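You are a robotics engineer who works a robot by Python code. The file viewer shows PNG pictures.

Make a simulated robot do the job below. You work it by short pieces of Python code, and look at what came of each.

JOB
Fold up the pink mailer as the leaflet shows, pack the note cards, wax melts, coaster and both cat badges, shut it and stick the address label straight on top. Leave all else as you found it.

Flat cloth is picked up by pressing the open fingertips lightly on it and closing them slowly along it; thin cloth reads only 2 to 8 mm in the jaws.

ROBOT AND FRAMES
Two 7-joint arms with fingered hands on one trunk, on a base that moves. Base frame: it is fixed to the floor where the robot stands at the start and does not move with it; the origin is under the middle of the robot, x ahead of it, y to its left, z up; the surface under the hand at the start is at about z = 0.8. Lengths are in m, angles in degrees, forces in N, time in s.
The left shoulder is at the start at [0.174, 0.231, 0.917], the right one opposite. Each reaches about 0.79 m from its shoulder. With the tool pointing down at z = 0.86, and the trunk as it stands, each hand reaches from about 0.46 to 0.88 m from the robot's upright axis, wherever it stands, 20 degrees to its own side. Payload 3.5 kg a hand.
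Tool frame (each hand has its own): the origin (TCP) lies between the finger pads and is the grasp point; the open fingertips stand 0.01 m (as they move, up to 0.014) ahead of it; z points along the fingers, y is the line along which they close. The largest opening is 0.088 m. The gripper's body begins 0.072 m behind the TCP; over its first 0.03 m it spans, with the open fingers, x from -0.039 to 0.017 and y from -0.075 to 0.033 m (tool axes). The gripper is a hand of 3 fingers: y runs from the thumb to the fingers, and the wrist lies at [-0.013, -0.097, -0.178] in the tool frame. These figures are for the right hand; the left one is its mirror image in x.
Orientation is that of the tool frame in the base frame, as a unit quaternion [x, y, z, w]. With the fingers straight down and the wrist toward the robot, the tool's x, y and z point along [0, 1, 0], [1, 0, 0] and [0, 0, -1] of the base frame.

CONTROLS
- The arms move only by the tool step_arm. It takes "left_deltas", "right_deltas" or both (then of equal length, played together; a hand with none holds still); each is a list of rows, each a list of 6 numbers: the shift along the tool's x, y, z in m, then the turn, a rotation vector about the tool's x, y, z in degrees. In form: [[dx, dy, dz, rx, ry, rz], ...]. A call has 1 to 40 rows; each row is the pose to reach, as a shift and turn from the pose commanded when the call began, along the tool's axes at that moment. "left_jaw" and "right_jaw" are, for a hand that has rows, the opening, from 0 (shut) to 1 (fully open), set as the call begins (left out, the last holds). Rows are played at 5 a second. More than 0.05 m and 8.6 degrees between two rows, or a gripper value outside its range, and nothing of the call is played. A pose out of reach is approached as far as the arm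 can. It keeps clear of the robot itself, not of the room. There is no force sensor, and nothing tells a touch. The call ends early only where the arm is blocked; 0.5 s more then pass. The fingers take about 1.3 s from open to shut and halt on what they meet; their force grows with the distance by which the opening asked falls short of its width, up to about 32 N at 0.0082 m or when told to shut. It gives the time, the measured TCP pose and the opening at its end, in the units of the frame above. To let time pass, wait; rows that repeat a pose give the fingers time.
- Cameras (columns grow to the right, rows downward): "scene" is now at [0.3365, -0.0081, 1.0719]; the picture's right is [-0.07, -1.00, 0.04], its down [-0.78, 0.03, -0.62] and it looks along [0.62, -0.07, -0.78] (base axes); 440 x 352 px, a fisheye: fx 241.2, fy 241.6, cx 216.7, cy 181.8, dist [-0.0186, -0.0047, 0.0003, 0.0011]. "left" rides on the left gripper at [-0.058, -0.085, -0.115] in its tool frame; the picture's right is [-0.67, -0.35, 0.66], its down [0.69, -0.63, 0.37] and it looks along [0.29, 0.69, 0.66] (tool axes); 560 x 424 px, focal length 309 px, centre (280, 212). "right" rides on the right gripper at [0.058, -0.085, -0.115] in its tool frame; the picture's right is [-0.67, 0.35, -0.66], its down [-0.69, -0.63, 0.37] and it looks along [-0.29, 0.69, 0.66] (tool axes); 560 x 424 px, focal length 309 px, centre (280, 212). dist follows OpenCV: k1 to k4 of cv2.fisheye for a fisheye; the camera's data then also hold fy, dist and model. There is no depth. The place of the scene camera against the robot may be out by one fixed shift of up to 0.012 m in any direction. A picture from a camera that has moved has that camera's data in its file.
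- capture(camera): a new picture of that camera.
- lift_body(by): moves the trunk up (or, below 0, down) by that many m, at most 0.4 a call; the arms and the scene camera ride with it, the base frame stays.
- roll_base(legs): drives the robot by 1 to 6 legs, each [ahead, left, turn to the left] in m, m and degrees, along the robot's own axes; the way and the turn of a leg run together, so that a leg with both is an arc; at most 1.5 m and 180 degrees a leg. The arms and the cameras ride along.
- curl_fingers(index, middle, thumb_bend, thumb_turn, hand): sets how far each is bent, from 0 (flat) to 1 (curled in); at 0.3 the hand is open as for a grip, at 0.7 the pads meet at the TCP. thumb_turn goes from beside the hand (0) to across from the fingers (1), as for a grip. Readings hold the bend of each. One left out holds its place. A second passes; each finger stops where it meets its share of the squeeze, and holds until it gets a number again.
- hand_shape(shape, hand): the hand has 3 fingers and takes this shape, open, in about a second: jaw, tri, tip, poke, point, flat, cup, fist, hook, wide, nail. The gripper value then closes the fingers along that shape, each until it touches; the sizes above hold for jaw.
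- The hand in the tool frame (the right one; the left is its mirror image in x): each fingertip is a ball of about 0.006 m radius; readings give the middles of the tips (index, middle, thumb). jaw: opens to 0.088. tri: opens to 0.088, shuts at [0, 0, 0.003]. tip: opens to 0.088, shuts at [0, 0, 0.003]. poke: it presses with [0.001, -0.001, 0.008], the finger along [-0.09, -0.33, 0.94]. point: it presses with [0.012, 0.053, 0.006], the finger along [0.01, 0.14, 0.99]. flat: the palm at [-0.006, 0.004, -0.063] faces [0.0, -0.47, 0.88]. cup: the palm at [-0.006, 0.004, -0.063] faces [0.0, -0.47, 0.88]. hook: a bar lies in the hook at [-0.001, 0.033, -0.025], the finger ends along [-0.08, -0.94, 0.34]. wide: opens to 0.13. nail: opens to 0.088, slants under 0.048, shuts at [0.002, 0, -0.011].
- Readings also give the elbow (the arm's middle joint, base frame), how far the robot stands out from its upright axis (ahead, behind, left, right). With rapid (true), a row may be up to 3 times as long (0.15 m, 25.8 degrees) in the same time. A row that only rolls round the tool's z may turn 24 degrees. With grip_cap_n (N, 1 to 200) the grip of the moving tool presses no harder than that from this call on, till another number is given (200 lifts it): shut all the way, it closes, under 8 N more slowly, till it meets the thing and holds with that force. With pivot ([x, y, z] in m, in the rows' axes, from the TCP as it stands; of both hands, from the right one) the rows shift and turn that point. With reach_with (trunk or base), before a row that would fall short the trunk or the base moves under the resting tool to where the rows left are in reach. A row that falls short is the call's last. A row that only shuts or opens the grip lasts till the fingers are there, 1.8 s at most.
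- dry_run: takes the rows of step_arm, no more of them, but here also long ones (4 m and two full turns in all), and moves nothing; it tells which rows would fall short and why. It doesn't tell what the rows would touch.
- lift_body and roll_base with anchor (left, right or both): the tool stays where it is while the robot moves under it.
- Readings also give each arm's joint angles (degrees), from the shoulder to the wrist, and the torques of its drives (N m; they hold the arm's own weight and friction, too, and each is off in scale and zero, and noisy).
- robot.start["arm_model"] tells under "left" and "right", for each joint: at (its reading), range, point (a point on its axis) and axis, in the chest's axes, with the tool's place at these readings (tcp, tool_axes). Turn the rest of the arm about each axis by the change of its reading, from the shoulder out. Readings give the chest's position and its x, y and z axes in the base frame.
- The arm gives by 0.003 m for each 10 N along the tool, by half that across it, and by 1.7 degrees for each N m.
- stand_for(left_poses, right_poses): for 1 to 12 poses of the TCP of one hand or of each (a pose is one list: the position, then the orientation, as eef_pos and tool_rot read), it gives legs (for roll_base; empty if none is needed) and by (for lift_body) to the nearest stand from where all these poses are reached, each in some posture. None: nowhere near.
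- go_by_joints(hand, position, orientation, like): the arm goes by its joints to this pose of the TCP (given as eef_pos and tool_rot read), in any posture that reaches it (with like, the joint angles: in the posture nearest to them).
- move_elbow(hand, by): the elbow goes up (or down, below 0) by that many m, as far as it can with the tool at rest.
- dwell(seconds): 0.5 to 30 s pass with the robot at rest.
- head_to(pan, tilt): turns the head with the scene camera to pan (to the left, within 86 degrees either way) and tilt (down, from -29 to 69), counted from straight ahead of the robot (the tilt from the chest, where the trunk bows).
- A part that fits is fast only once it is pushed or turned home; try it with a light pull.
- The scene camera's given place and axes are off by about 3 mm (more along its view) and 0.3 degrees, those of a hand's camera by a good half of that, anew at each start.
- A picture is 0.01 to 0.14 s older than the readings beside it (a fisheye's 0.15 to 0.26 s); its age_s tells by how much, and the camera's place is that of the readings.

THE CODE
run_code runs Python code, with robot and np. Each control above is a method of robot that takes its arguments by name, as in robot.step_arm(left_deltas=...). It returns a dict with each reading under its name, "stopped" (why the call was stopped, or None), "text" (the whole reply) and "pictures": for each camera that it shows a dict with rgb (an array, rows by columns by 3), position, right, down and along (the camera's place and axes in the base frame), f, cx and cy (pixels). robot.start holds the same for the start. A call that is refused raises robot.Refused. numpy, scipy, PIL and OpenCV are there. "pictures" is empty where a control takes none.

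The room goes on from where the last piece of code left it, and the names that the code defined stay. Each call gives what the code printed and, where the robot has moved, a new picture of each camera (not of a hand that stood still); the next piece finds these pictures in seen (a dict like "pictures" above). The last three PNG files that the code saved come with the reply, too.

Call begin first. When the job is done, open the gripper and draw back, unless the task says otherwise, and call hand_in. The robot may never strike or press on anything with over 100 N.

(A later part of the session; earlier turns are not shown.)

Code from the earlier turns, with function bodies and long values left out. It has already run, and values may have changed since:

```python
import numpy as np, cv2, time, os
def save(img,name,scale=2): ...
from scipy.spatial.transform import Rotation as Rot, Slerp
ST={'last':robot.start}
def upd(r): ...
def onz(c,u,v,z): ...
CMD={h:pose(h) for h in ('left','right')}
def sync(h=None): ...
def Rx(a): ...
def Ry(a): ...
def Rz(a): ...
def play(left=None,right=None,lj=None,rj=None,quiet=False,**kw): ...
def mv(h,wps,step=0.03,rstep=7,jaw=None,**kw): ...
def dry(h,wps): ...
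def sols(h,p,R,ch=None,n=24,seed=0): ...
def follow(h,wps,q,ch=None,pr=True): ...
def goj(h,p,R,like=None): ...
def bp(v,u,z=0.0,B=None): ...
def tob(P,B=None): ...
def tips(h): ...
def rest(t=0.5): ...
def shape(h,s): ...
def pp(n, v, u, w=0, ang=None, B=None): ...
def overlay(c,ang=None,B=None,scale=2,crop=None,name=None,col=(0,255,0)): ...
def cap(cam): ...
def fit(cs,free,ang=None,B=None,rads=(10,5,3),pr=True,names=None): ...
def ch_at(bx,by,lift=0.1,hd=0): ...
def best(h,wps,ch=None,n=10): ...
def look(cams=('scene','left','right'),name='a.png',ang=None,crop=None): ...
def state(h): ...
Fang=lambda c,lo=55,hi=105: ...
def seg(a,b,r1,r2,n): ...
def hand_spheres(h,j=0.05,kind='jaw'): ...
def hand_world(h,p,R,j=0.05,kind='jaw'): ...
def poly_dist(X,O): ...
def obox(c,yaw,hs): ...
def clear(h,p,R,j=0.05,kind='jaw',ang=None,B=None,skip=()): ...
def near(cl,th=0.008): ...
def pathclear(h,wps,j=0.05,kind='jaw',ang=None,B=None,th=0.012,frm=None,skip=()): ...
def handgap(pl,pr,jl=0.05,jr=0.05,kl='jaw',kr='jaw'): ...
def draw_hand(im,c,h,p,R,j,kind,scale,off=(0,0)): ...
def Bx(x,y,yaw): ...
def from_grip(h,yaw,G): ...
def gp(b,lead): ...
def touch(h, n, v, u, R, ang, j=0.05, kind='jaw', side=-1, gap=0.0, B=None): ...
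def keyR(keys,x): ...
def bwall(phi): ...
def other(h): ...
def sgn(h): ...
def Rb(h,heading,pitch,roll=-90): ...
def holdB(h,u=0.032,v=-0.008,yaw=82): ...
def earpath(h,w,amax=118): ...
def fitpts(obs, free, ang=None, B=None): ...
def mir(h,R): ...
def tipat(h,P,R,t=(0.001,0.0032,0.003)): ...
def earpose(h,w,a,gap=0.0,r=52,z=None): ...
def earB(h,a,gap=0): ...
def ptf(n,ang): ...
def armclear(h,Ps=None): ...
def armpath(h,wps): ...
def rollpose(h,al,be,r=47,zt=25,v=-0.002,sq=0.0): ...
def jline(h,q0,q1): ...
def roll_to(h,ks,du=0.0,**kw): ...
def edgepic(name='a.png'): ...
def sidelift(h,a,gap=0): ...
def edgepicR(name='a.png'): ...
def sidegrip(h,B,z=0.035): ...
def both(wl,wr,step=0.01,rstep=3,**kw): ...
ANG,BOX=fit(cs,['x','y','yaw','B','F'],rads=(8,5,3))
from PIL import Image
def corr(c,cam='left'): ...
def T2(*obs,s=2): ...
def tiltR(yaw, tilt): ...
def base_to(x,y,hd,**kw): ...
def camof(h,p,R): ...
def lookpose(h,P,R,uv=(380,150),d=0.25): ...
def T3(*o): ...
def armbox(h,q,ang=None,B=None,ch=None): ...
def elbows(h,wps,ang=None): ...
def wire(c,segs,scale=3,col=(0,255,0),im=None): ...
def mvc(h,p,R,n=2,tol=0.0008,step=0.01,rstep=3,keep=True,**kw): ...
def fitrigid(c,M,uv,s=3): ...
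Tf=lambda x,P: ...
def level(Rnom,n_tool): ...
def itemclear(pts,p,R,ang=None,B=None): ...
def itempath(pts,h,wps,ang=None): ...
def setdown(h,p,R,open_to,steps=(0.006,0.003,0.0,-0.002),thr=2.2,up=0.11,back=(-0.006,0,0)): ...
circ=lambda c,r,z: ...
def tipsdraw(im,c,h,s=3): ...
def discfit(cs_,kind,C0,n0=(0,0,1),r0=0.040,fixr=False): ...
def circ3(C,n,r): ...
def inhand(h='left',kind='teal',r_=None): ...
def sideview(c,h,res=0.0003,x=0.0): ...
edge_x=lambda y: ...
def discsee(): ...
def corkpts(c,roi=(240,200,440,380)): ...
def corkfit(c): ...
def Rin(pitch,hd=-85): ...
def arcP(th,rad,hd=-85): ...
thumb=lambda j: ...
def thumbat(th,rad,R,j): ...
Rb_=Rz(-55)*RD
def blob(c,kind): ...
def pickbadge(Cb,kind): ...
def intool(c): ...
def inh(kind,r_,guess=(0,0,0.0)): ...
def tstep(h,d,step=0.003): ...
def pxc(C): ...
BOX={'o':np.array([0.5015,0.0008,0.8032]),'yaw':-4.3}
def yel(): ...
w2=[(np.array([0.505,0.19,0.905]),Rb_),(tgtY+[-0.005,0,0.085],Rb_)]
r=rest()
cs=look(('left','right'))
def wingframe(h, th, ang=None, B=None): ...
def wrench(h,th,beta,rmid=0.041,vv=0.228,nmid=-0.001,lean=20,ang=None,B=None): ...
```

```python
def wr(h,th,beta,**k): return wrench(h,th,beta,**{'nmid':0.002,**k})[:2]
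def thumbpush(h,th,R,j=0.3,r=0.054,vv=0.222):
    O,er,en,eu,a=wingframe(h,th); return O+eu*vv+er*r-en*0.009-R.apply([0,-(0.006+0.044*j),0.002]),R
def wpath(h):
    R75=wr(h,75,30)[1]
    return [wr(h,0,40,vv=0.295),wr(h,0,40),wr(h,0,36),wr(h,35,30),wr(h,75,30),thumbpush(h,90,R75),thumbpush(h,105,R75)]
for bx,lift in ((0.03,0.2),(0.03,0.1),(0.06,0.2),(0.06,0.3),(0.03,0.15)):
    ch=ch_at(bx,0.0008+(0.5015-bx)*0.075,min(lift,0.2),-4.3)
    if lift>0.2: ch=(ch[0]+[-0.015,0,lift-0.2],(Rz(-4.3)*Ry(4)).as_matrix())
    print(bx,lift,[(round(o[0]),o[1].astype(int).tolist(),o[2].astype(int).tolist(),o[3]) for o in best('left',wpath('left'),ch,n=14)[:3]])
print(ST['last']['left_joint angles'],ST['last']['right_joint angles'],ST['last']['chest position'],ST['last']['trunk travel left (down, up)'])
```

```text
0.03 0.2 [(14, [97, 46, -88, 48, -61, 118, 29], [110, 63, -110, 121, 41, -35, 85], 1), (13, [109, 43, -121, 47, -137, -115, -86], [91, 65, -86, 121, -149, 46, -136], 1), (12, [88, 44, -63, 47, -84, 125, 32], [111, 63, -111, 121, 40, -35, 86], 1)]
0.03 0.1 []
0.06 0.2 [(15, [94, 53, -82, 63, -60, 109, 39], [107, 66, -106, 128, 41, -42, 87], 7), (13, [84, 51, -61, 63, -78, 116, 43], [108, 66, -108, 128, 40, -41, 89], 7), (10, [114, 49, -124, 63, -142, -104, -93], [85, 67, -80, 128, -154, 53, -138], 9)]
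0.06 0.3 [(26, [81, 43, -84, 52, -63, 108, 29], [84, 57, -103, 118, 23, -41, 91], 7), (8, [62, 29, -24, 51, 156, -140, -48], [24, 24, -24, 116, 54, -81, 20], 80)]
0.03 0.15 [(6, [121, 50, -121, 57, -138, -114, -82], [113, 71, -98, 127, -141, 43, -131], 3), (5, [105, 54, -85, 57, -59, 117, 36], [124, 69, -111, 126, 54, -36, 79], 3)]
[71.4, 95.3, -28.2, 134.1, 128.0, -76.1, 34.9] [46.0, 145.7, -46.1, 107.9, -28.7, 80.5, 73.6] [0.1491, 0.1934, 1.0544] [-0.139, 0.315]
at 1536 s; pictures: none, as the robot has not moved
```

```python
mv('left',[(np.array([0.52,0.50,1.0]),Rb_)],step=0.025,quiet=True)
upd(robot.lift_body(by=0.18)); rest(); sync()
base_to(0.06,0.034,-4.3); upd(robot.head_to(pan=0,tilt=42)); r=rest(); print(r['chest position'],r['trunk travel left (down, up)'],r['left_joint angles'],r['right_joint angles'])
cs=look(('scene','right')); a_,B_=fit(cs,['x','y','yaw','lid'])
for h in ('left','right'): print(h,[(round(o[0]),o[1].astype(int).tolist(),o[2].astype(int).tolist(),o[3]) for o in best(h,wpath(h),None,n=24)[:4]])
```

```text
base [0.0659, 0.0324, -4.0] L [0.4867, 0.3388, 1.1795] R [0.4003, -0.4121, 1.2238] stands [0.449, 0.259, 0.598, 0.566]
[0.0538, 0.0334, 1.2429] [-0.319, 0.136] [46.2, 104.6, -31.9, 113.2, 143.4, -70.4, -7.0] [11.5, 132.3, -19.6, 97.4, -33.4, 77.2, 81.6]
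fit [0.5046 0.0048 0.8032] yaw -5.4 {'lid': 0.7} res [0.6, 0.54] {'base': 3, 'F': 19, 'B': 2, 'lid': 5, 'T': 61, 'eFL': 9, 'eBL': 5, 'wL': 31, 'SL': 46, 'sL': 34, 'IL': 18, 'eFR': 6, 'eBR': 7, 'wR': 52, 'SR': 28, 'sR': 21, 'IR': 2}
left [(26, [82, 39, -86, 44, -64, 112, 24], [85, 55, -104, 115, 23, -38, 91], 8), (25, [94, 36, -122, 44, -30, 109, 13], [84, 56, -103, 115, 24, -39, 90], 8), (9, [65, 26, -23, 43, 155, -143, -49], [25, 23, -24, 113, 54, -81, 18], 80), (1, [94, 36, -124, 44, -139, -109, -98], [58, 54, -71, 115, -163, 49, -148], 9)]
right [(26, [81, 40, -85, 46, -63, 111, 26], [85, 56, -104, 115, 23, -39, 91], 9), (25, [94, 37, -122, 45, -30, 107, 14], [84, 56, -102, 115, 24, -40, 90], 8), (21, [74, 38, -64, 46, -85, 118, 29], [87, 55, -107, 115, 21, -39, 95], 13), (9, [64, 27, -23, 45, 155, -142, -49], [25, 23, -24, 114, 54, -81, 19], 80)]
at 1546 s; pictures: scene, right, left, a.png
```

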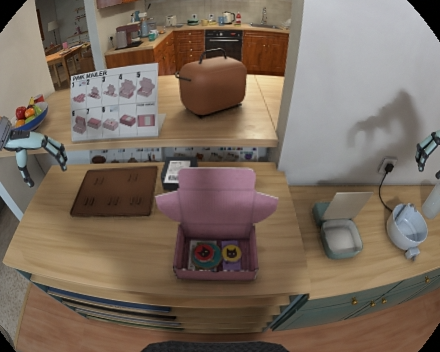

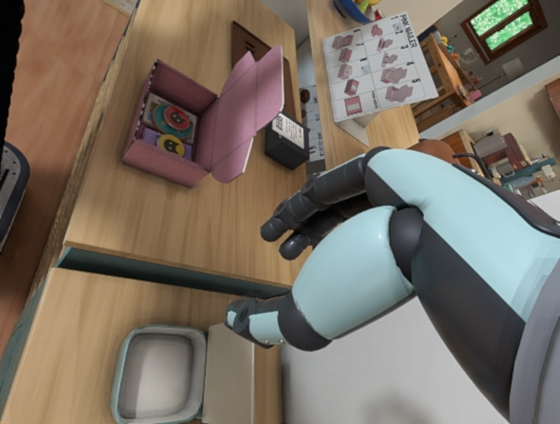

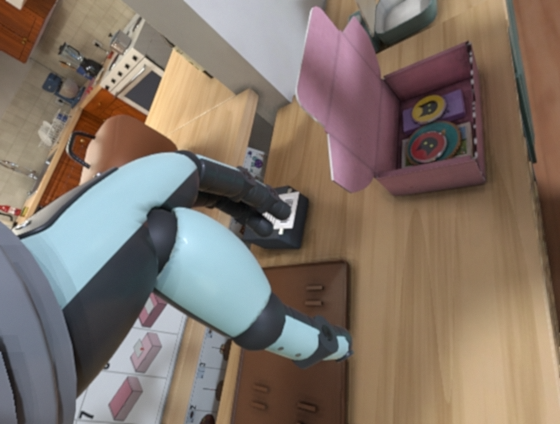

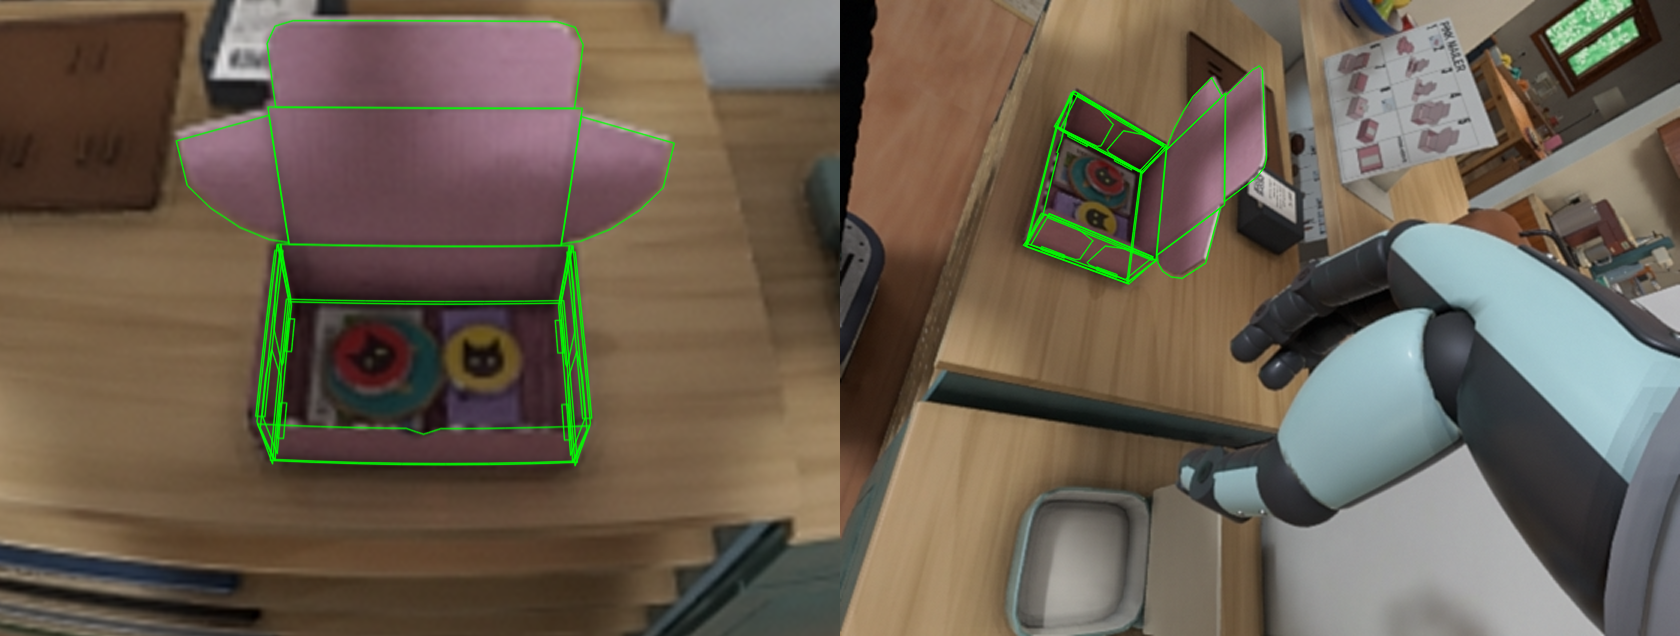

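```python
look(['scene'])
import os; print(os.getcwd(), sorted(os.listdir('.'))[:80])
```

```text
/workdir/runs/start0 ['.link', '.mark', '.new', '.shown', 'a.png', 'b.png', 'c.png', 'cT1.png', 'cT2.png', 'cT3.png', 'now.json', 'pics', 'printed.txt', 's.png']
at 1546 s; pictures: a.png
```

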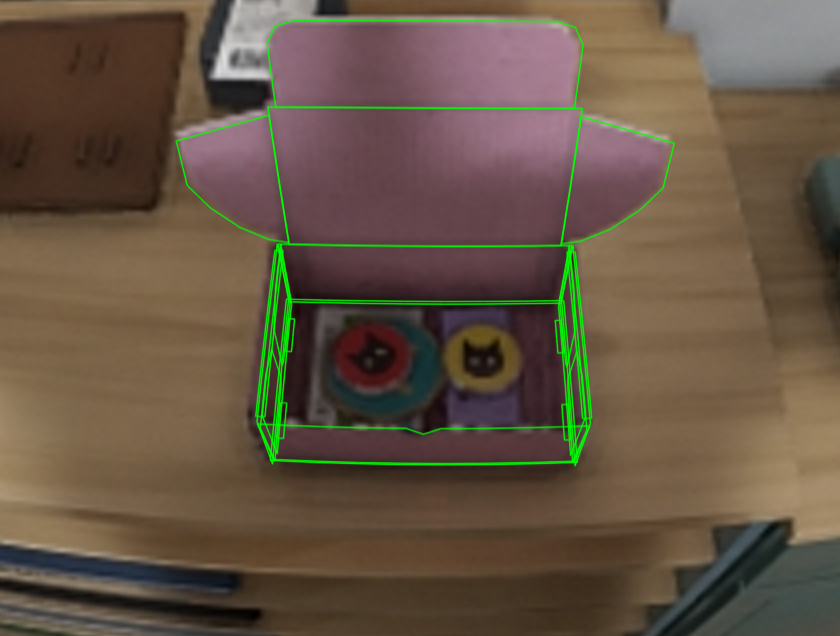

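```python
for h in('left','right'):
    print(h,CMD[h][0],ST['last'][h+'_joint angles'])
    for p,R in wpath(h): print('  ',np.round(p,3),'z',np.round(R.apply([0,0,1]),2),'y',np.round(R.apply([0,1,0]),2),'wrist',np.round(p+R.apply([-0.013*(1 if h=='right' else -1),-0.097,-0.178]),3))
    print(best(h,wpath(h)))
for a,b in zip(wpath('left'),wpath('right')): print(handgap(a,b,0.3,0.3))
```

```text
left [0.4867 0.3388 1.1795] [46.2, 104.6, -31.9, 113.2, 143.4, -70.4, -7.0]
   [0.593 0.134 1.03 ] z [-0.1  -0.34 -0.94] y [-0.67 -0.67  0.31] wrist [0.685 0.251 1.169]
   [0.588 0.135 0.963] z [-0.1  -0.34 -0.94] y [-0.67 -0.67  0.31] wrist [0.68  0.251 1.102]
   [0.588 0.135 0.963] z [-0.1  -0.34 -0.94] y [-0.62 -0.72  0.32] wrist [0.676 0.256 1.101]
   [0.564 0.127 0.965] z [ 0.1  -0.29 -0.95] y [ 0.01 -0.96  0.29] wrist [0.558 0.272 1.108]
   [0.548 0.103 0.966] z [ 0.25 -0.11 -0.96] y [ 0.62 -0.74  0.25] wrist [0.452 0.203 1.115]
   [0.546 0.09  0.965] z [ 0.25 -0.11 -0.96] y [ 0.62 -0.74  0.25] wrist [0.451 0.19  1.114]
   [0.545 0.076 0.965] z [ 0.25 -0.11 -0.96] y [ 0.62 -0.74  0.25] wrist [0.449 0.176 1.114]
[(np.float64(26.26366979980014), array([ 82.,  39., -86.,  44., -64., 112.,  24.]), array([  85.,   55., -104.,  115.,   23.,  -38.,   91.]), 8), (np.float64(9.08807901011096), array([  65.,   26.,  -23.,   43.,  155., -143.,  -49.]), array([ 25.,  23., -24., 113.,  54., -81.,  18.]), 80), (np.float64(1.1880859367227856), array([  94.,   36., -124.,   44., -139., -109.,  -98.]), array([  58.,   54.,  -71.,  115., -163.,   49., -148.]), 9)]
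right [ 0.4003 -0.4121  1.2238] [11.5, 132.3, -19.6, 97.4, -33.4, 77.2, 81.6]
   [ 0.572 -0.145  1.03 ] z [-0.04  0.35 -0.94] y [-0.57  0.76  0.31] wrist [ 0.646 -0.274  1.169]
   [ 0.567 -0.145  0.963] z [-0.04  0.35 -0.94] y [-0.57  0.76  0.31] wrist [ 0.641 -0.273  1.102]
   [ 0.567 -0.145  0.963] z [-0.04  0.35 -0.94] y [-0.51  0.8   0.32] wrist [ 0.635 -0.277  1.101]
   [ 0.545 -0.133  0.965] z [ 0.15  0.27 -0.95] y [0.15 0.94 0.29] wrist [ 0.517 -0.275  1.108]
   [ 0.532 -0.107  0.966] z [ 0.27  0.07 -0.96] y [0.73 0.64 0.25] wrist [ 0.422 -0.192  1.115]
   [ 0.532 -0.094  0.965] z [ 0.27  0.07 -0.96] y [0.73 0.64 0.25] wrist [ 0.423 -0.178  1.114]
   [ 0.533 -0.08   0.965] z [ 0.27  0.07 -0.96] y [0.73 0.64 0.25] wrist [ 0.424 -0.164  1.114]
[(np.float64(26.48956490441546), array([ 81.,  40., -85.,  46., -63., 111.,  26.]), array([  85.,   56., -104.,  115.,   23.,  -39.,   91.]), 9), (np.float64(21.268322206464674), array([ 74.,  38., -64.,  46., -85., 118.,  29.]), array([  87.,   55., -107.,  115.,   21.,  -39.,   95.]), 13), (np.float64(9.158850908500142), array([  64.,   27.,  -23.,   45.,  155., -142.,  -49.]), array([ 25.,  23., -24., 114.,  54., -81.,  19.]), 80), (np.float64(1.0), array([  95.,   37., -124.,   45., -140., -107.,  -98.]), array([  57.,   54.,  -69.,  115., -163.,   51., -149.]), 8)]
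(220, 'middle', 'middle')
(220, 'middle', 'middle')
(218, 'middle', 'middle')
(191, 'index', 'index')
(141, 'index', 'index')
(114, 'index', 'index')
(86, 'index', 'index')
at 1546 s; pictures: none, as the robot has not moved
```

```python
for h in('left','right'):
    w='wL' if h=='left' else 'wR'
    R75=wr(h,75,30)[1]
    for nm,(p,R),th in [('0/40',wr(h,0,40),0),('0/36',wr(h,0,36),0),('20',wr(h,20,32),20),('35',wr(h,35,30),35),('55',wr(h,55,30),55),('75',wr(h,75,30),75),('90',thumbpush(h,90,R75),90),('105',thumbpush(h,105,R75),105)]:
        a=dict(ANG); a[w]=th
        c=clear(h,p,R,0.3,'jaw',a)
        print(h,nm,' '.join('%s/%s:%.0f'%(k[0],k[1],v*1000) for k,v in sorted(c.items(),key=lambda kv:kv[1]) if v<0.02))
for h in('left','right'):
    p,R=wr(h,0,40,vv=0.295)
    print(dry(h,[(p+[0,0,0.08],R)]+wpath(h)))
```

```text
left 0/40 thumbtip/wL:1 thumb/wL:1 middletip/wL:1 middle/wL:7 indextip/wL:12 middletip/lid:16 middle/lid:16 index/wL:17
left 0/36 middletip/wL:0 thumb/wL:0 thumbtip/wL:0 middle/wL:5 indextip/wL:11 middle/lid:15 middletip/lid:15 index/wL:16
left 20 middletip/wL:-1 thumb/wL:-1 thumbtip/wL:-1 middle/wL:3 indextip/wL:10 middle/lid:13 middletip/lid:14 index/wL:15 middle/T:18
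left 35 middletip/wL:-2 thumb/wL:-2 thumbtip/wL:-1 middle/wL:2 indextip/wL:10 middle/lid:12 middletip/lid:13 index/wL:14 middle/T:16
left 55 middletip/wL:-2 thumb/wL:-2 thumbtip/wL:-1 middle/wL:2 indextip/wL:10 middle/lid:12 middletip/lid:13 index/wL:14 middle/T:14
left 75 middletip/wL:-2 thumb/wL:-2 thumbtip/wL:-1 middle/wL:2 indextip/wL:10 middle/lid:11 middle/T:12 middletip/lid:13 index/wL:14
left 90 thumbtip/wL:0 thumb/wL:2 middletip/wL:5 middle/wL:10 middle/lid:12 middle/T:13 middletip/lid:14 indextip/wL:15 index/wL:20
left 105 thumbtip/wL:0 thumb/wL:4 middle/lid:12 middletip/wL:13 middle/T:13 middletip/lid:14 middle/wL:18 indextip/wL:20
right 0/40 thumbtip/wR:1 thumb/wR:1 middletip/wR:1 middle/wR:7 indextip/wR:12 middletip/lid:16 middle/lid:16 index/wR:17
right 0/36 middletip/wR:0 thumb/wR:0 thumbtip/wR:0 middle/wR:5 indextip/wR:11 middle/lid:15 middletip/lid:15 index/wR:16
right 20 middletip/wR:-1 thumb/wR:-1 thumbtip/wR:-1 middle/wR:3 indextip/wR:10 middle/lid:13 middletip/lid:14 index/wR:15 middle/T:18
right 35 middletip/wR:-2 thumb/wR:-2 thumbtip/wR:-1 middle/wR:2 indextip/wR:10 middle/lid:12 middletip/lid:13 index/wR:14 middle/T:16
right 55 middletip/wR:-2 thumb/wR:-2 thumbtip/wR:-1 middle/wR:2 indextip/wR:10 middle/lid:12 middletip/lid:13 index/wR:14 middle/T:14
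right 75 middletip/wR:-2 thumb/wR:-2 thumbtip/wR:-1 middle/wR:2 indextip/wR:10 middle/lid:11 middle/T:12 middletip/lid:13 index/wR:14
right 90 thumbtip/wR:0 thumb/wR:2 middletip/wR:5 middle/wR:10 middle/lid:12 middle/T:13 middletip/lid:14 indextip/wR:15 index/wR:20
right 105 thumbtip/wR:0 thumb/wR:4 middle/lid:12 middletip/wR:13 middle/T:13 middletip/lid:14 middle/wR:18 indextip/wR:20
left hand would fall short: row 1 (row 1: joint 5 at its end (1 is at the shoulder); short by 0.006 m and 2.0 degrees; another posture of the arm reaches the last pose; with reach_with the robot looks for a place from which the rows are in reach)
left fingertips at the last pose, as now bent (base frame): [[0.565, 0.04, 0.97], [0.577, 0.051, 0.973], [0.521, 0.105, 0.954]]
every row is in reach
right fingertips at the last pose, as now bent (base frame): [[0.547, -0.061, 0.966], [0.557, -0.072, 0.969], [0.516, -0.095, 0.957]]
at 1546 s; pictures: scene
```

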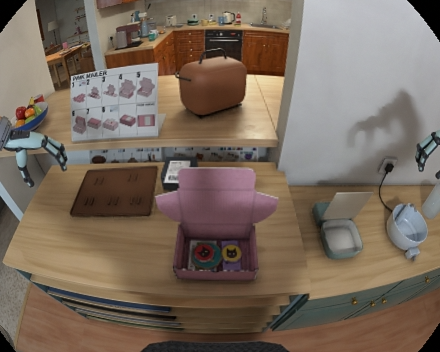

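```python
shape('left','jaw')
pl,Rl=wr('left',0,40,vv=0.295); pr_,Rr=wr('right',0,40,vv=0.295)
PL=pl+[-0.04,0.14,0.12]; PR=pr_+[-0.02,-0.08,0.10]
for q,mg,el in sols('left',PL,Rl,None,n=20)[:6]: print(np.round(q),round(mg),np.round(el,2))
pathclear('right',[(PR,Rr)],0.4,th=0.08)
```

```text
left jaw [0.3, 0.3, 0.33, 0.97] [[-0.0048, 0.0489, 0.0019], [0.0104, 0.0505, 0.0034], [-0.0003, -0.0509, 0.0007]]
[ 93.  65. -95.  61. -63. 127.  15.] 37 [0.36 0.44 1.32]
[ 80.  64. -68.  61. -82. 135.  20.] 29 [0.36 0.45 1.28]
[ 105.   63. -120.   61. -141. -124.  -86.] 23 [0.37 0.42 1.35]
[ 107.   61. -125.   61.  -45.  124.    5.] 22 [0.37 0.41 1.36]
right n=26 
at 1548 s; pictures: scene, left
```

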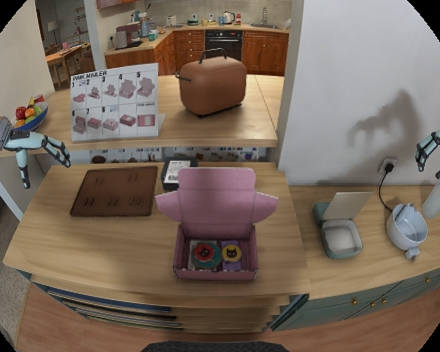

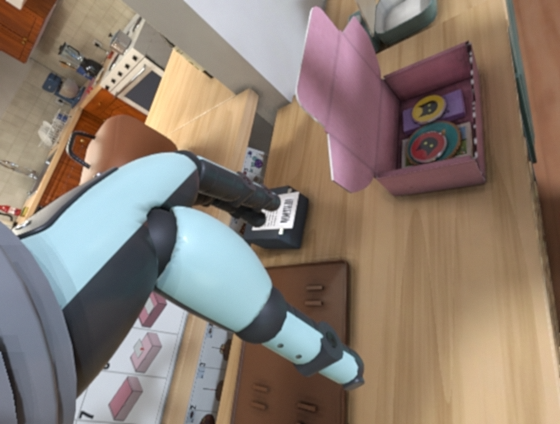

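```python
PL0=np.array([0.50,0.42,1.22]); RL0=Rz(-30)*Rl
S=sols('left',PL0,RL0,None,n=20)
for q,mg,el in S[:6]: print(np.round(q),round(mg),np.round(el,2))
q=[s[0] for s in S if s[0][5]>0][0]; print(np.round(q)); jline('left',np.array(ST['last']['left_joint angles']),q)
print(np.round(RL0.apply([0,1,0]),2),np.round(CMD['left'][1].apply([0,1,0]),2))
Q,mg,me=follow('left',[(PL0,RL0),(PL,Rl)]+wpath('left'),q)
```

```text
Traceback (most recent call last):
  File "code196", line 4, in <module>
    q=[s[0] for s in S if s[0][5]>0][0]; print(np.round(q)); jline('left',np.array(ST['last']['left_joint angles']),q)
      ~~~~~~~~~~~~~~~~~~~~~~~~~~~~~~^^^
IndexError: list index out of range
at 1548 s; pictures: none, as the robot has not moved
```

```python
for PL0,RL0 in [(np.array([0.50,0.42,1.18]),Rl),(np.array([0.50,0.38,1.18]),Rl),(np.array([0.48,0.40,1.16]),Rz(20)*Rl),(np.array([0.48,0.40,1.18]),Rz(40)*Rl)]:
    S=sols('left',PL0,RL0,None,n=20); print(PL0,np.round(RL0.apply([0,1,0]),2))
    for q,mg,el in S[:4]: print('  ',np.round(q),round(mg),np.round(el,2))
    qs=[s[0] for s in S if s[0][5]>0]
    if qs: jline('left',np.array(ST['last']['left_joint angles']),qs[0]); follow('left',[(PL0,RL0),(PL,Rl)]+wpath('left'),qs[0])
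```

```text
[0.5  0.42 1.18] [-0.67 -0.67  0.31]
   [ 106.   78. -123.   57. -125. -156.  -71.] 8 [0.31 0.48 1.36]
   [ 105.   78. -122.   57.  -80.  156.  -25.] 8 [0.31 0.48 1.36]
tip range [0.48 0.32 1.17] [0.71 0.42 1.3 ]
left start [ 105.   78. -122.   57.  -80.  156.  -25.] end [  85.   55. -104.  115.   23.  -39.   91.] margin 8 err 0.0001 minJ6 8 elbowz 1.19
[0.5  0.38 1.18] [-0.67 -0.67  0.31]
   [ 105.   79. -115.   66. -139. -141.  -75.] 23 [0.31 0.48 1.36]
   [ 101.   80. -109.   66.  -72.  143.   -4.] 21 [0.31 0.49 1.35]
tip range [0.48 0.29 1.18] [0.7  0.4  1.33]
left start [ 101.   80. -109.   66.  -72.  142.   -4.] end [  85.   55. -104.  115.   23.  -39.   91.] margin 22 err 0.0000 minJ6 8 elbowz 1.19
[0.48 0.4  1.16] [-0.4  -0.86  0.31]
   [ 76.  95. -78.  79. -60. 118.  28.] 46 [0.24 0.54 1.32]
   [ 45.  86. -31.  78. -79. 128.  35.] 36 [0.24 0.54 1.26]
   [ 109.   93. -122.   79. -154. -114.  -84.] 10 [0.25 0.52 1.36]
   [ 123.   39.  145.   78.  -63. -152. -113.] 2 [0.38 0.33 1.42]
tip range [0.48 0.33 1.16] [0.67 0.41 1.34]
left start [ 76.  94. -78.  79. -61. 118.  29.] end [  85.   55. -104.  115.   23.  -38.   91.] margin 26 err 0.0000 minJ6 8 elbowz 1.19
[0.48 0.4  1.18] [-0.08 -0.95  0.31]
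   [ 29.  98. -21.  88. -57.  99.  59.] 49 [0.19 0.56 1.29]
   [ 24.  75.  10.  88. -93. 121.  67.] 43 [0.22 0.55 1.19]
   [ 64. 105. -65.  90. -47.  95.  53.] 42 [0.19 0.55 1.33]
   [ -30.  134.    2.   84. -135.  -96.  -96.] 13 [0.21 0.49 1.42]
tip range [0.48 0.34 1.18] [0.65 0.4  1.35]
left start [ 30.  98. -22.  88. -57.  99.  59.] end [  85.   55. -104.  115.   23.  -38.   91.] margin 26 err 0.0000 minJ6 9 elbowz 1.18
at 1548 s; pictures: none, as the robot has not moved
```

```python
goj('left',np.array([0.48,0.40,1.16]),Rz(20)*Rl,like=[76,95,-78,79,-60,118,28])
rest(); sync('left')
print(dry('left',[(PL,Rl)]+wpath('left')))
r=both([(PL,Rl)],[(PR,Rr)],step=0.025,rstep=5,lj=0.55,rj=0.55,grip_cap_n=30)
rest()
print(ST['last']['left_joint angles'],ST['last']['right_joint angles'])
cs=look(['left','right'])
```

```text
left [0.4797, 0.4002, 1.1603] [70.6, 94.9, -71.6, 80.4, -61.6, 117.7, 29.7] None
every row is in reach
left fingertips at the last pose, as now bent (base frame): [[0.572, 0.036, 0.974], [0.585, 0.045, 0.975], [0.514, 0.113, 0.951]]
left at [0.5532 0.2749 1.1504] err mm [-0.   0.6  0.2] deg 0.2 open 0.0471
right at [ 0.5525 -0.2232  1.1313] err mm [0.3 1.7 1.1] deg 0.2 open 0.0475
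[83.7, 66.6, -76.5, 63.5, -74.4, 130.1, 20.5] [75.3, 52.3, -53.8, 54.9, -94.5, 135.3, 25.7]
at 1557 s; pictures: scene, right, left, a.png
```

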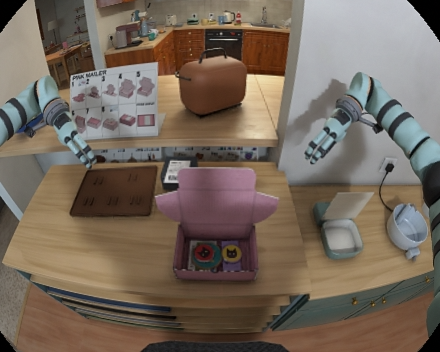

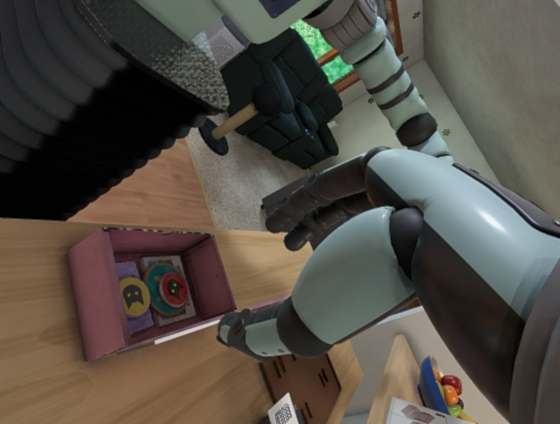

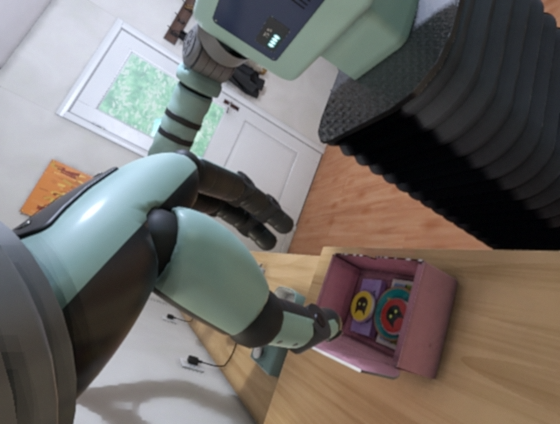

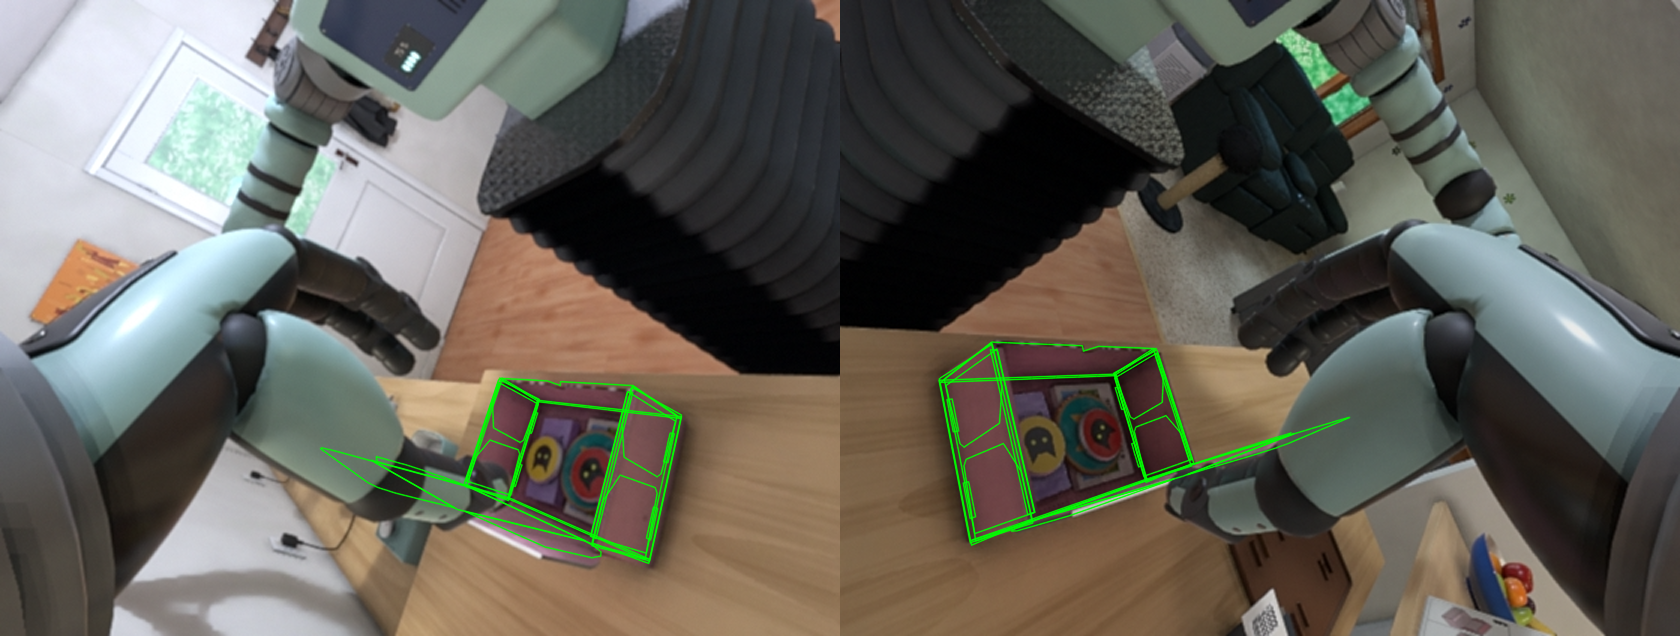

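```python
cs=[cap(k) for k in('scene','left','right')]
a,b=fit(cs,['x','y','yaw','B','lid'],rads=(14,8,4,3))
a2,b2=fit(cs[1:],['x','y','yaw','B','lid'],ang=a,B=b,rads=(8,4,3))
ims=[overlay(cs[1],a2,b2,scale=3,crop=(250,220,510,420)),overlay(cs[2],a2,b2,scale=3,crop=(40,200,300,400))]
Image.fromarray(np.hstack(ims)).save('a.png')
overlay(cs[0],a2,b2,scale=5,crop=(140,150,300,300),name='b.png');
```

```text
fit [0.5052 0.0035 0.8032] yaw -5.5 {'B': 85.8, 'lid': 1.4} res [0.59, 0.34, 0.38] {'base': 27, 'F': 71, 'B': 28, 'lid': 20, 'T': 33, 'eFL': 11, 'eBL': 10, 'wL': 44, 'SL': 57, 'sL': 39, 'IL': 24, 'eFR': 11, 'eBR': 7, 'wR': 41, 'SR': 50, 'sR': 37, 'IR': 18}
fit [0.5051 0.0024 0.8032] yaw -5.6 {'B': 85.8, 'lid': 1.5} res [0.34, 0.39] {'F': 57, 'eFL': 1, 'wL': 22, 'SL': 26, 'eFR': 8, 'SR': 26, 'sR': 16, 'IR': 16, 'base': 23, 'B': 24, 'lid': 17, 'eBL': 5, 'sL': 19, 'IL': 19, 'eBR': 1, 'wR': 15}
at 1557 s; pictures: a.png, b.png
```

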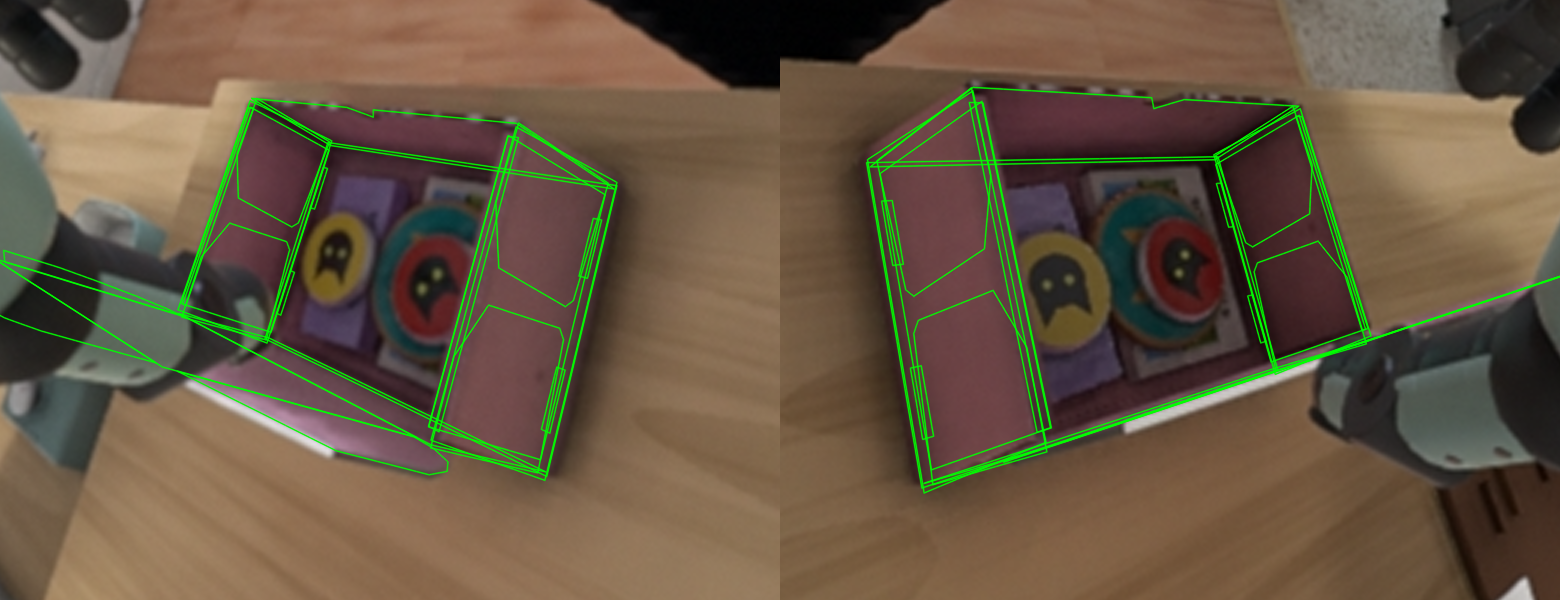

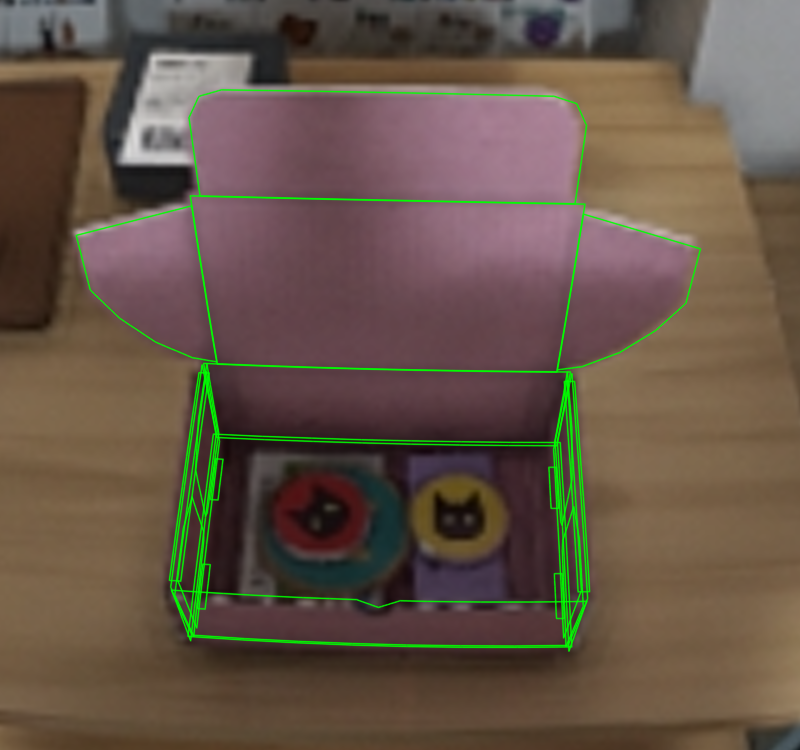

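```python
BOX.update(b2); ANG.update(a2)
AL=wr('left',0,40,vv=0.290); AR=wr('right',0,40,vv=0.290)
for h,A in(('left',AL),('right',AR)): pathclear(h,[(A[0]+[0,0,0.03],A[1]),A],0.55,th=0.03)
r=both([(AL[0]+[0,0,0.03],AL[1]),AL],[(AR[0]+[0,0,0.03],AR[1]),AR],step=0.02,rstep=5)
rest()
cs=look(['left','right'])
for h in('left','right'): print(h,np.round([tob(t)*1000 for t in tips(h)],1))
print(np.round(tob(pp('wL',228,140))*1000,1),np.round(tob(pp('wR',228,-140))*1000,1))
```

```text
left n=21 middletip/T:17@20 middle/T:19@20 middletip/lid:24@20 middletip/wL:29@20
right n=15 middletip/T:17@14 middle/T:19@14 middletip/lid:24@14 middletip/wR:29@14
left at [0.5959 0.1335 1.0253] err mm [-0.5 -0.6 -0. ] deg 0.2 open 0.0471
right at [ 0.569  -0.1449  1.0238] err mm [-0.1 -0.3 -1.5] deg 0.2 open 0.0475
left [[ 53.6 119.8 227.1]
 [ 65.6 111.  229.4]
 [ 96.8 160.5 210.5]]
right [[  54.3 -120.   225.9]
 [  66.  -111.6  227.9]
 [  97.  -162.   210.3]]
[ 76.9 140.  157.3] [  76.9 -140.   157.3]
at 1561 s; pictures: scene, right, left, a.png
```

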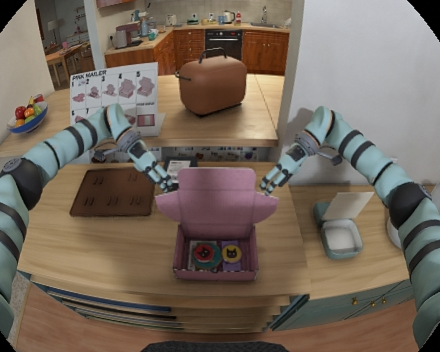

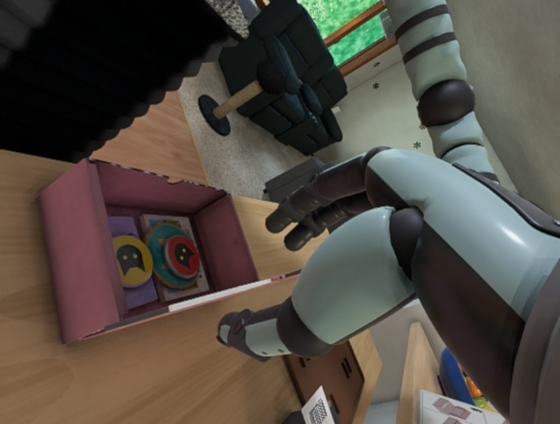

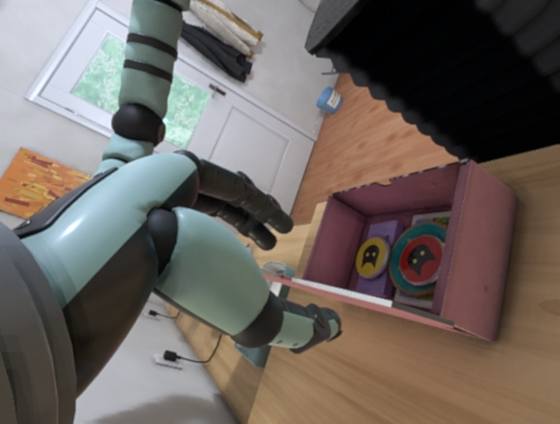

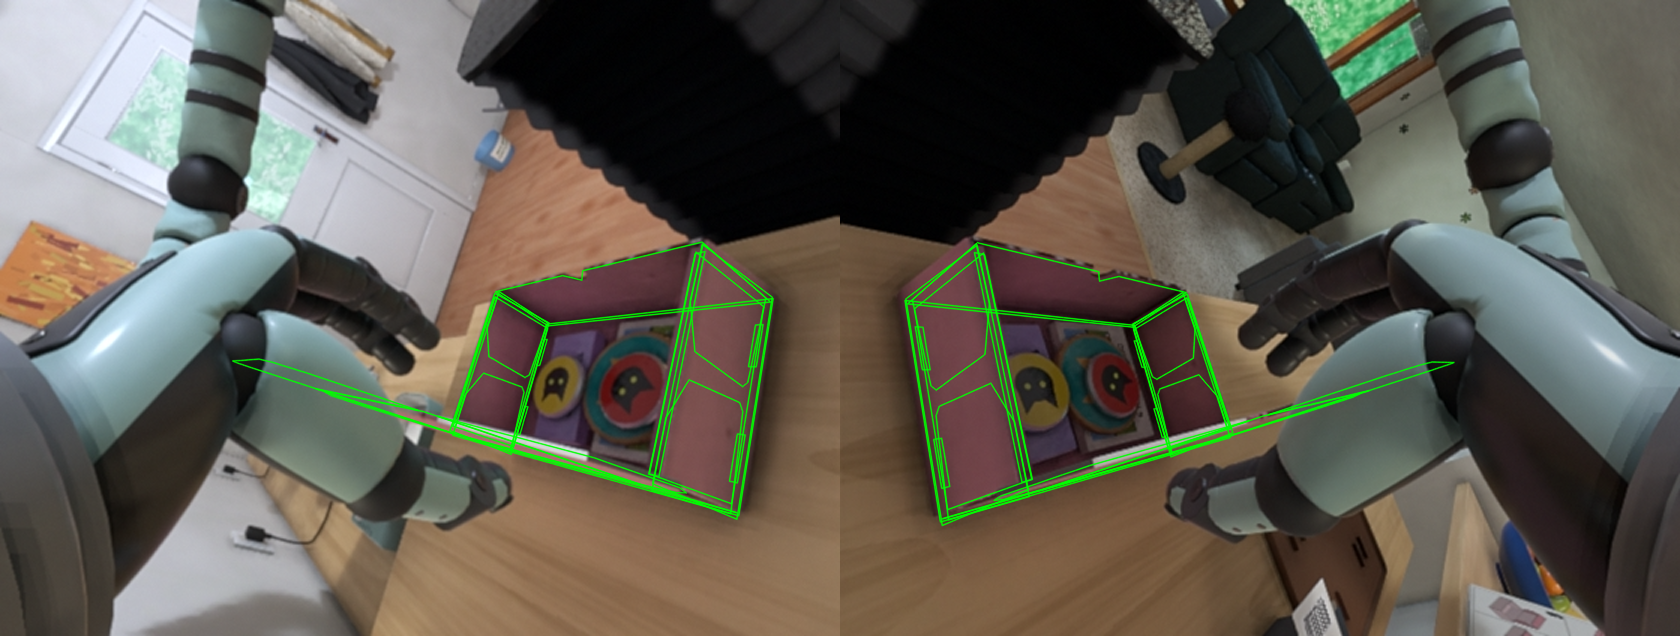

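```python
cs=[cap(k) for k in('left','right')]
a2,b2=fit(cs,['x','y','yaw','B','lid'],rads=(12,6,3))
ims=[overlay(cs[0],a2,b2,scale=3,crop=(270,150,530,360)),overlay(cs[1],a2,b2,scale=3,crop=(30,150,290,360))]
Image.fromarray(np.hstack(ims)).save('a.png')
print(np.round(pp('wL',228,140,0,a2,b2)-pp('wL',228,140),4),np.round(pp('wR',228,-140,0,a2,b2)-pp('wR',228,-140),4))
```

```text
fit [0.5032 0.0013 0.8032] yaw -6.6 {'B': 87.5, 'lid': 2.1} res [0.53, 0.74] {'F': 52, 'eFL': 1, 'SR': 34, 'sR': 21, 'IR': 21, 'base': 3, 'lid': 1, 'SL': 20, 'sL': 18, 'IL': 19, 'eFR': 2}
[-0.005  -0.0021  0.0002] [-0.01   -0.0016  0.0002]
at 1561 s; pictures: a.png
```

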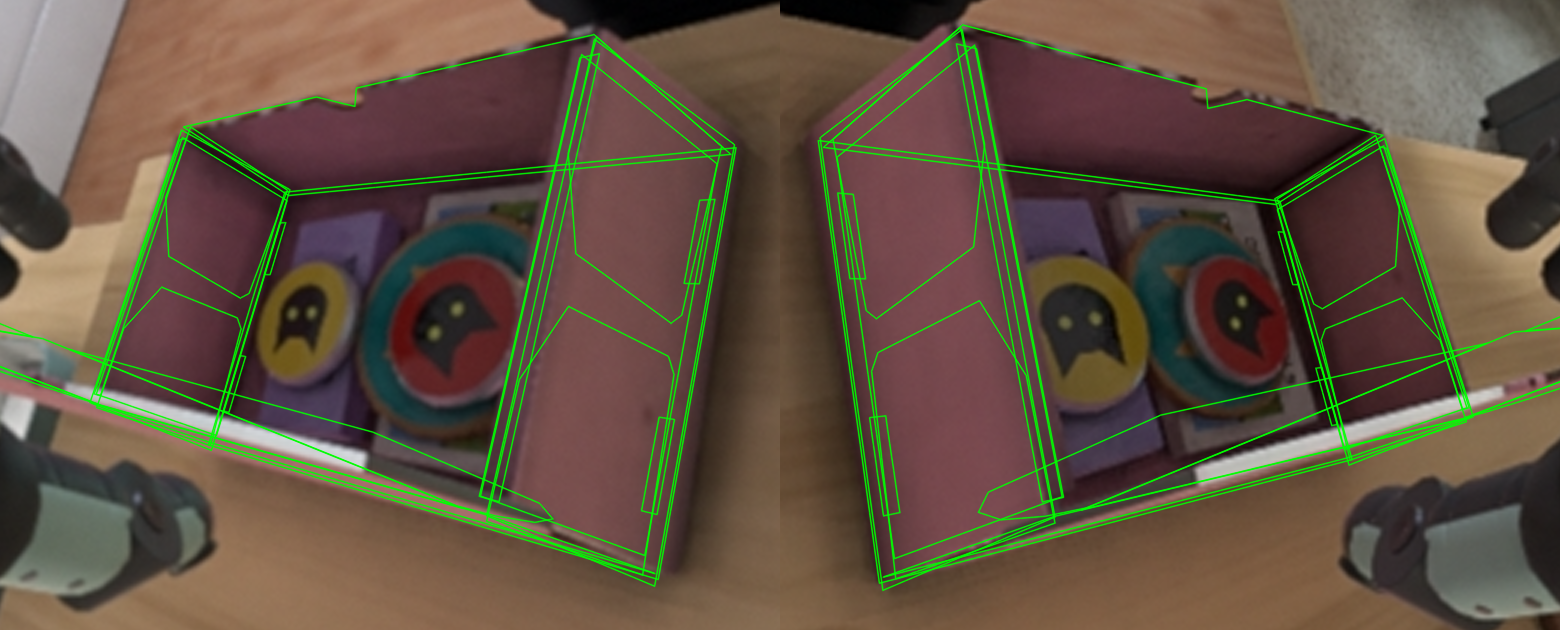

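```python
for c,org,pts,w,s in((cs[0],(270,150),[(67,388),(366,460)],'wL',1),(cs[1],(30,150),[(720,393),(417,473)],'wR',-1)):
    for (x,y),(v,u) in zip(pts,[(270,98),(246,163)]):
        M=pp(w,v,s*u,-1.5); P=onz(c,org[0]+x/3-.5,org[1]+y/3-.5,M[2])
        print(w,'model',np.round(tob(M)*1000,1),'seen',np.round(tob(P)*1000,1))
```

```text
wL model [ 80.4  98.  199.2] seen [ 79.9  99.4 199.2]
wL model [ 79.3 163.  175.2] seen [ 77.3 160.2 175.2]
wR model [ 80.4 -98.  199.2] seen [  78.8 -101.6  199.2]
wR model [  79.3 -163.   175.2] seen [  76.8 -161.   175.2]
at 1561 s; pictures: none, as the robot has not moved
```

```python
ANG['lid']+=0.9
for h in('left','right'): pathclear(h,[wr(h,0,40)],0.55,th=0.015)
r=both([wr('left',0,40)],[wr('right',0,40)],step=0.012,rstep=3)
rest()
play(left=[CMD['left']]*3,right=[CMD['right']]*3,lj=0.3,rj=0.3,grip_cap_n=30); rest()
for h in('left','right'): print(h,np.round([tob(t)*1000 for t in tips(h)],1),ST['last'][h+'_joint angles'])
cs=look(['left','right'])
```

```text
left n=7 thumb/wL:7@6 middletip/wL:7@3 thumbtip/wL:8@6 middletip/lid:13@2 middle/wL:13@5
right n=7 thumb/wR:7@6 middletip/wR:7@3 thumbtip/wR:8@6 middletip/lid:13@2 middle/wR:13@5
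left at [0.5943 0.1327 0.9646] err mm [ 2.2 -1.9  1.2] deg 0.3 open 0.0471
right at [ 0.5648 -0.1447  0.9629] err mm [-0.  -0.5 -0.5] deg 0.4 open 0.0475
left at [0.5941 0.1329 0.9645] err mm [ 2.  -1.7  1.1] deg 0.4 open 0.0271
right at [ 0.5644 -0.1447  0.9625] err mm [-0.4 -0.5 -0.9] deg 0.3 open 0.027
left [[ 59.8 126.9 162.8]
 [ 70.8 116.6 166.6]
 [ 89.1 152.7 153.4]] [73.6, 35.1, -77.0, 40.9, -73.7, 110.1, 20.9]
right [[  57.5 -129.8  161. ]
 [  68.1 -120.4  163.7]
 [  86.3 -153.7  151.2]] [62.9, 36.5, -52.8, 50.5, -94.3, 112.0, 30.7]
at 1565 s; pictures: scene, right, left, a.png
```

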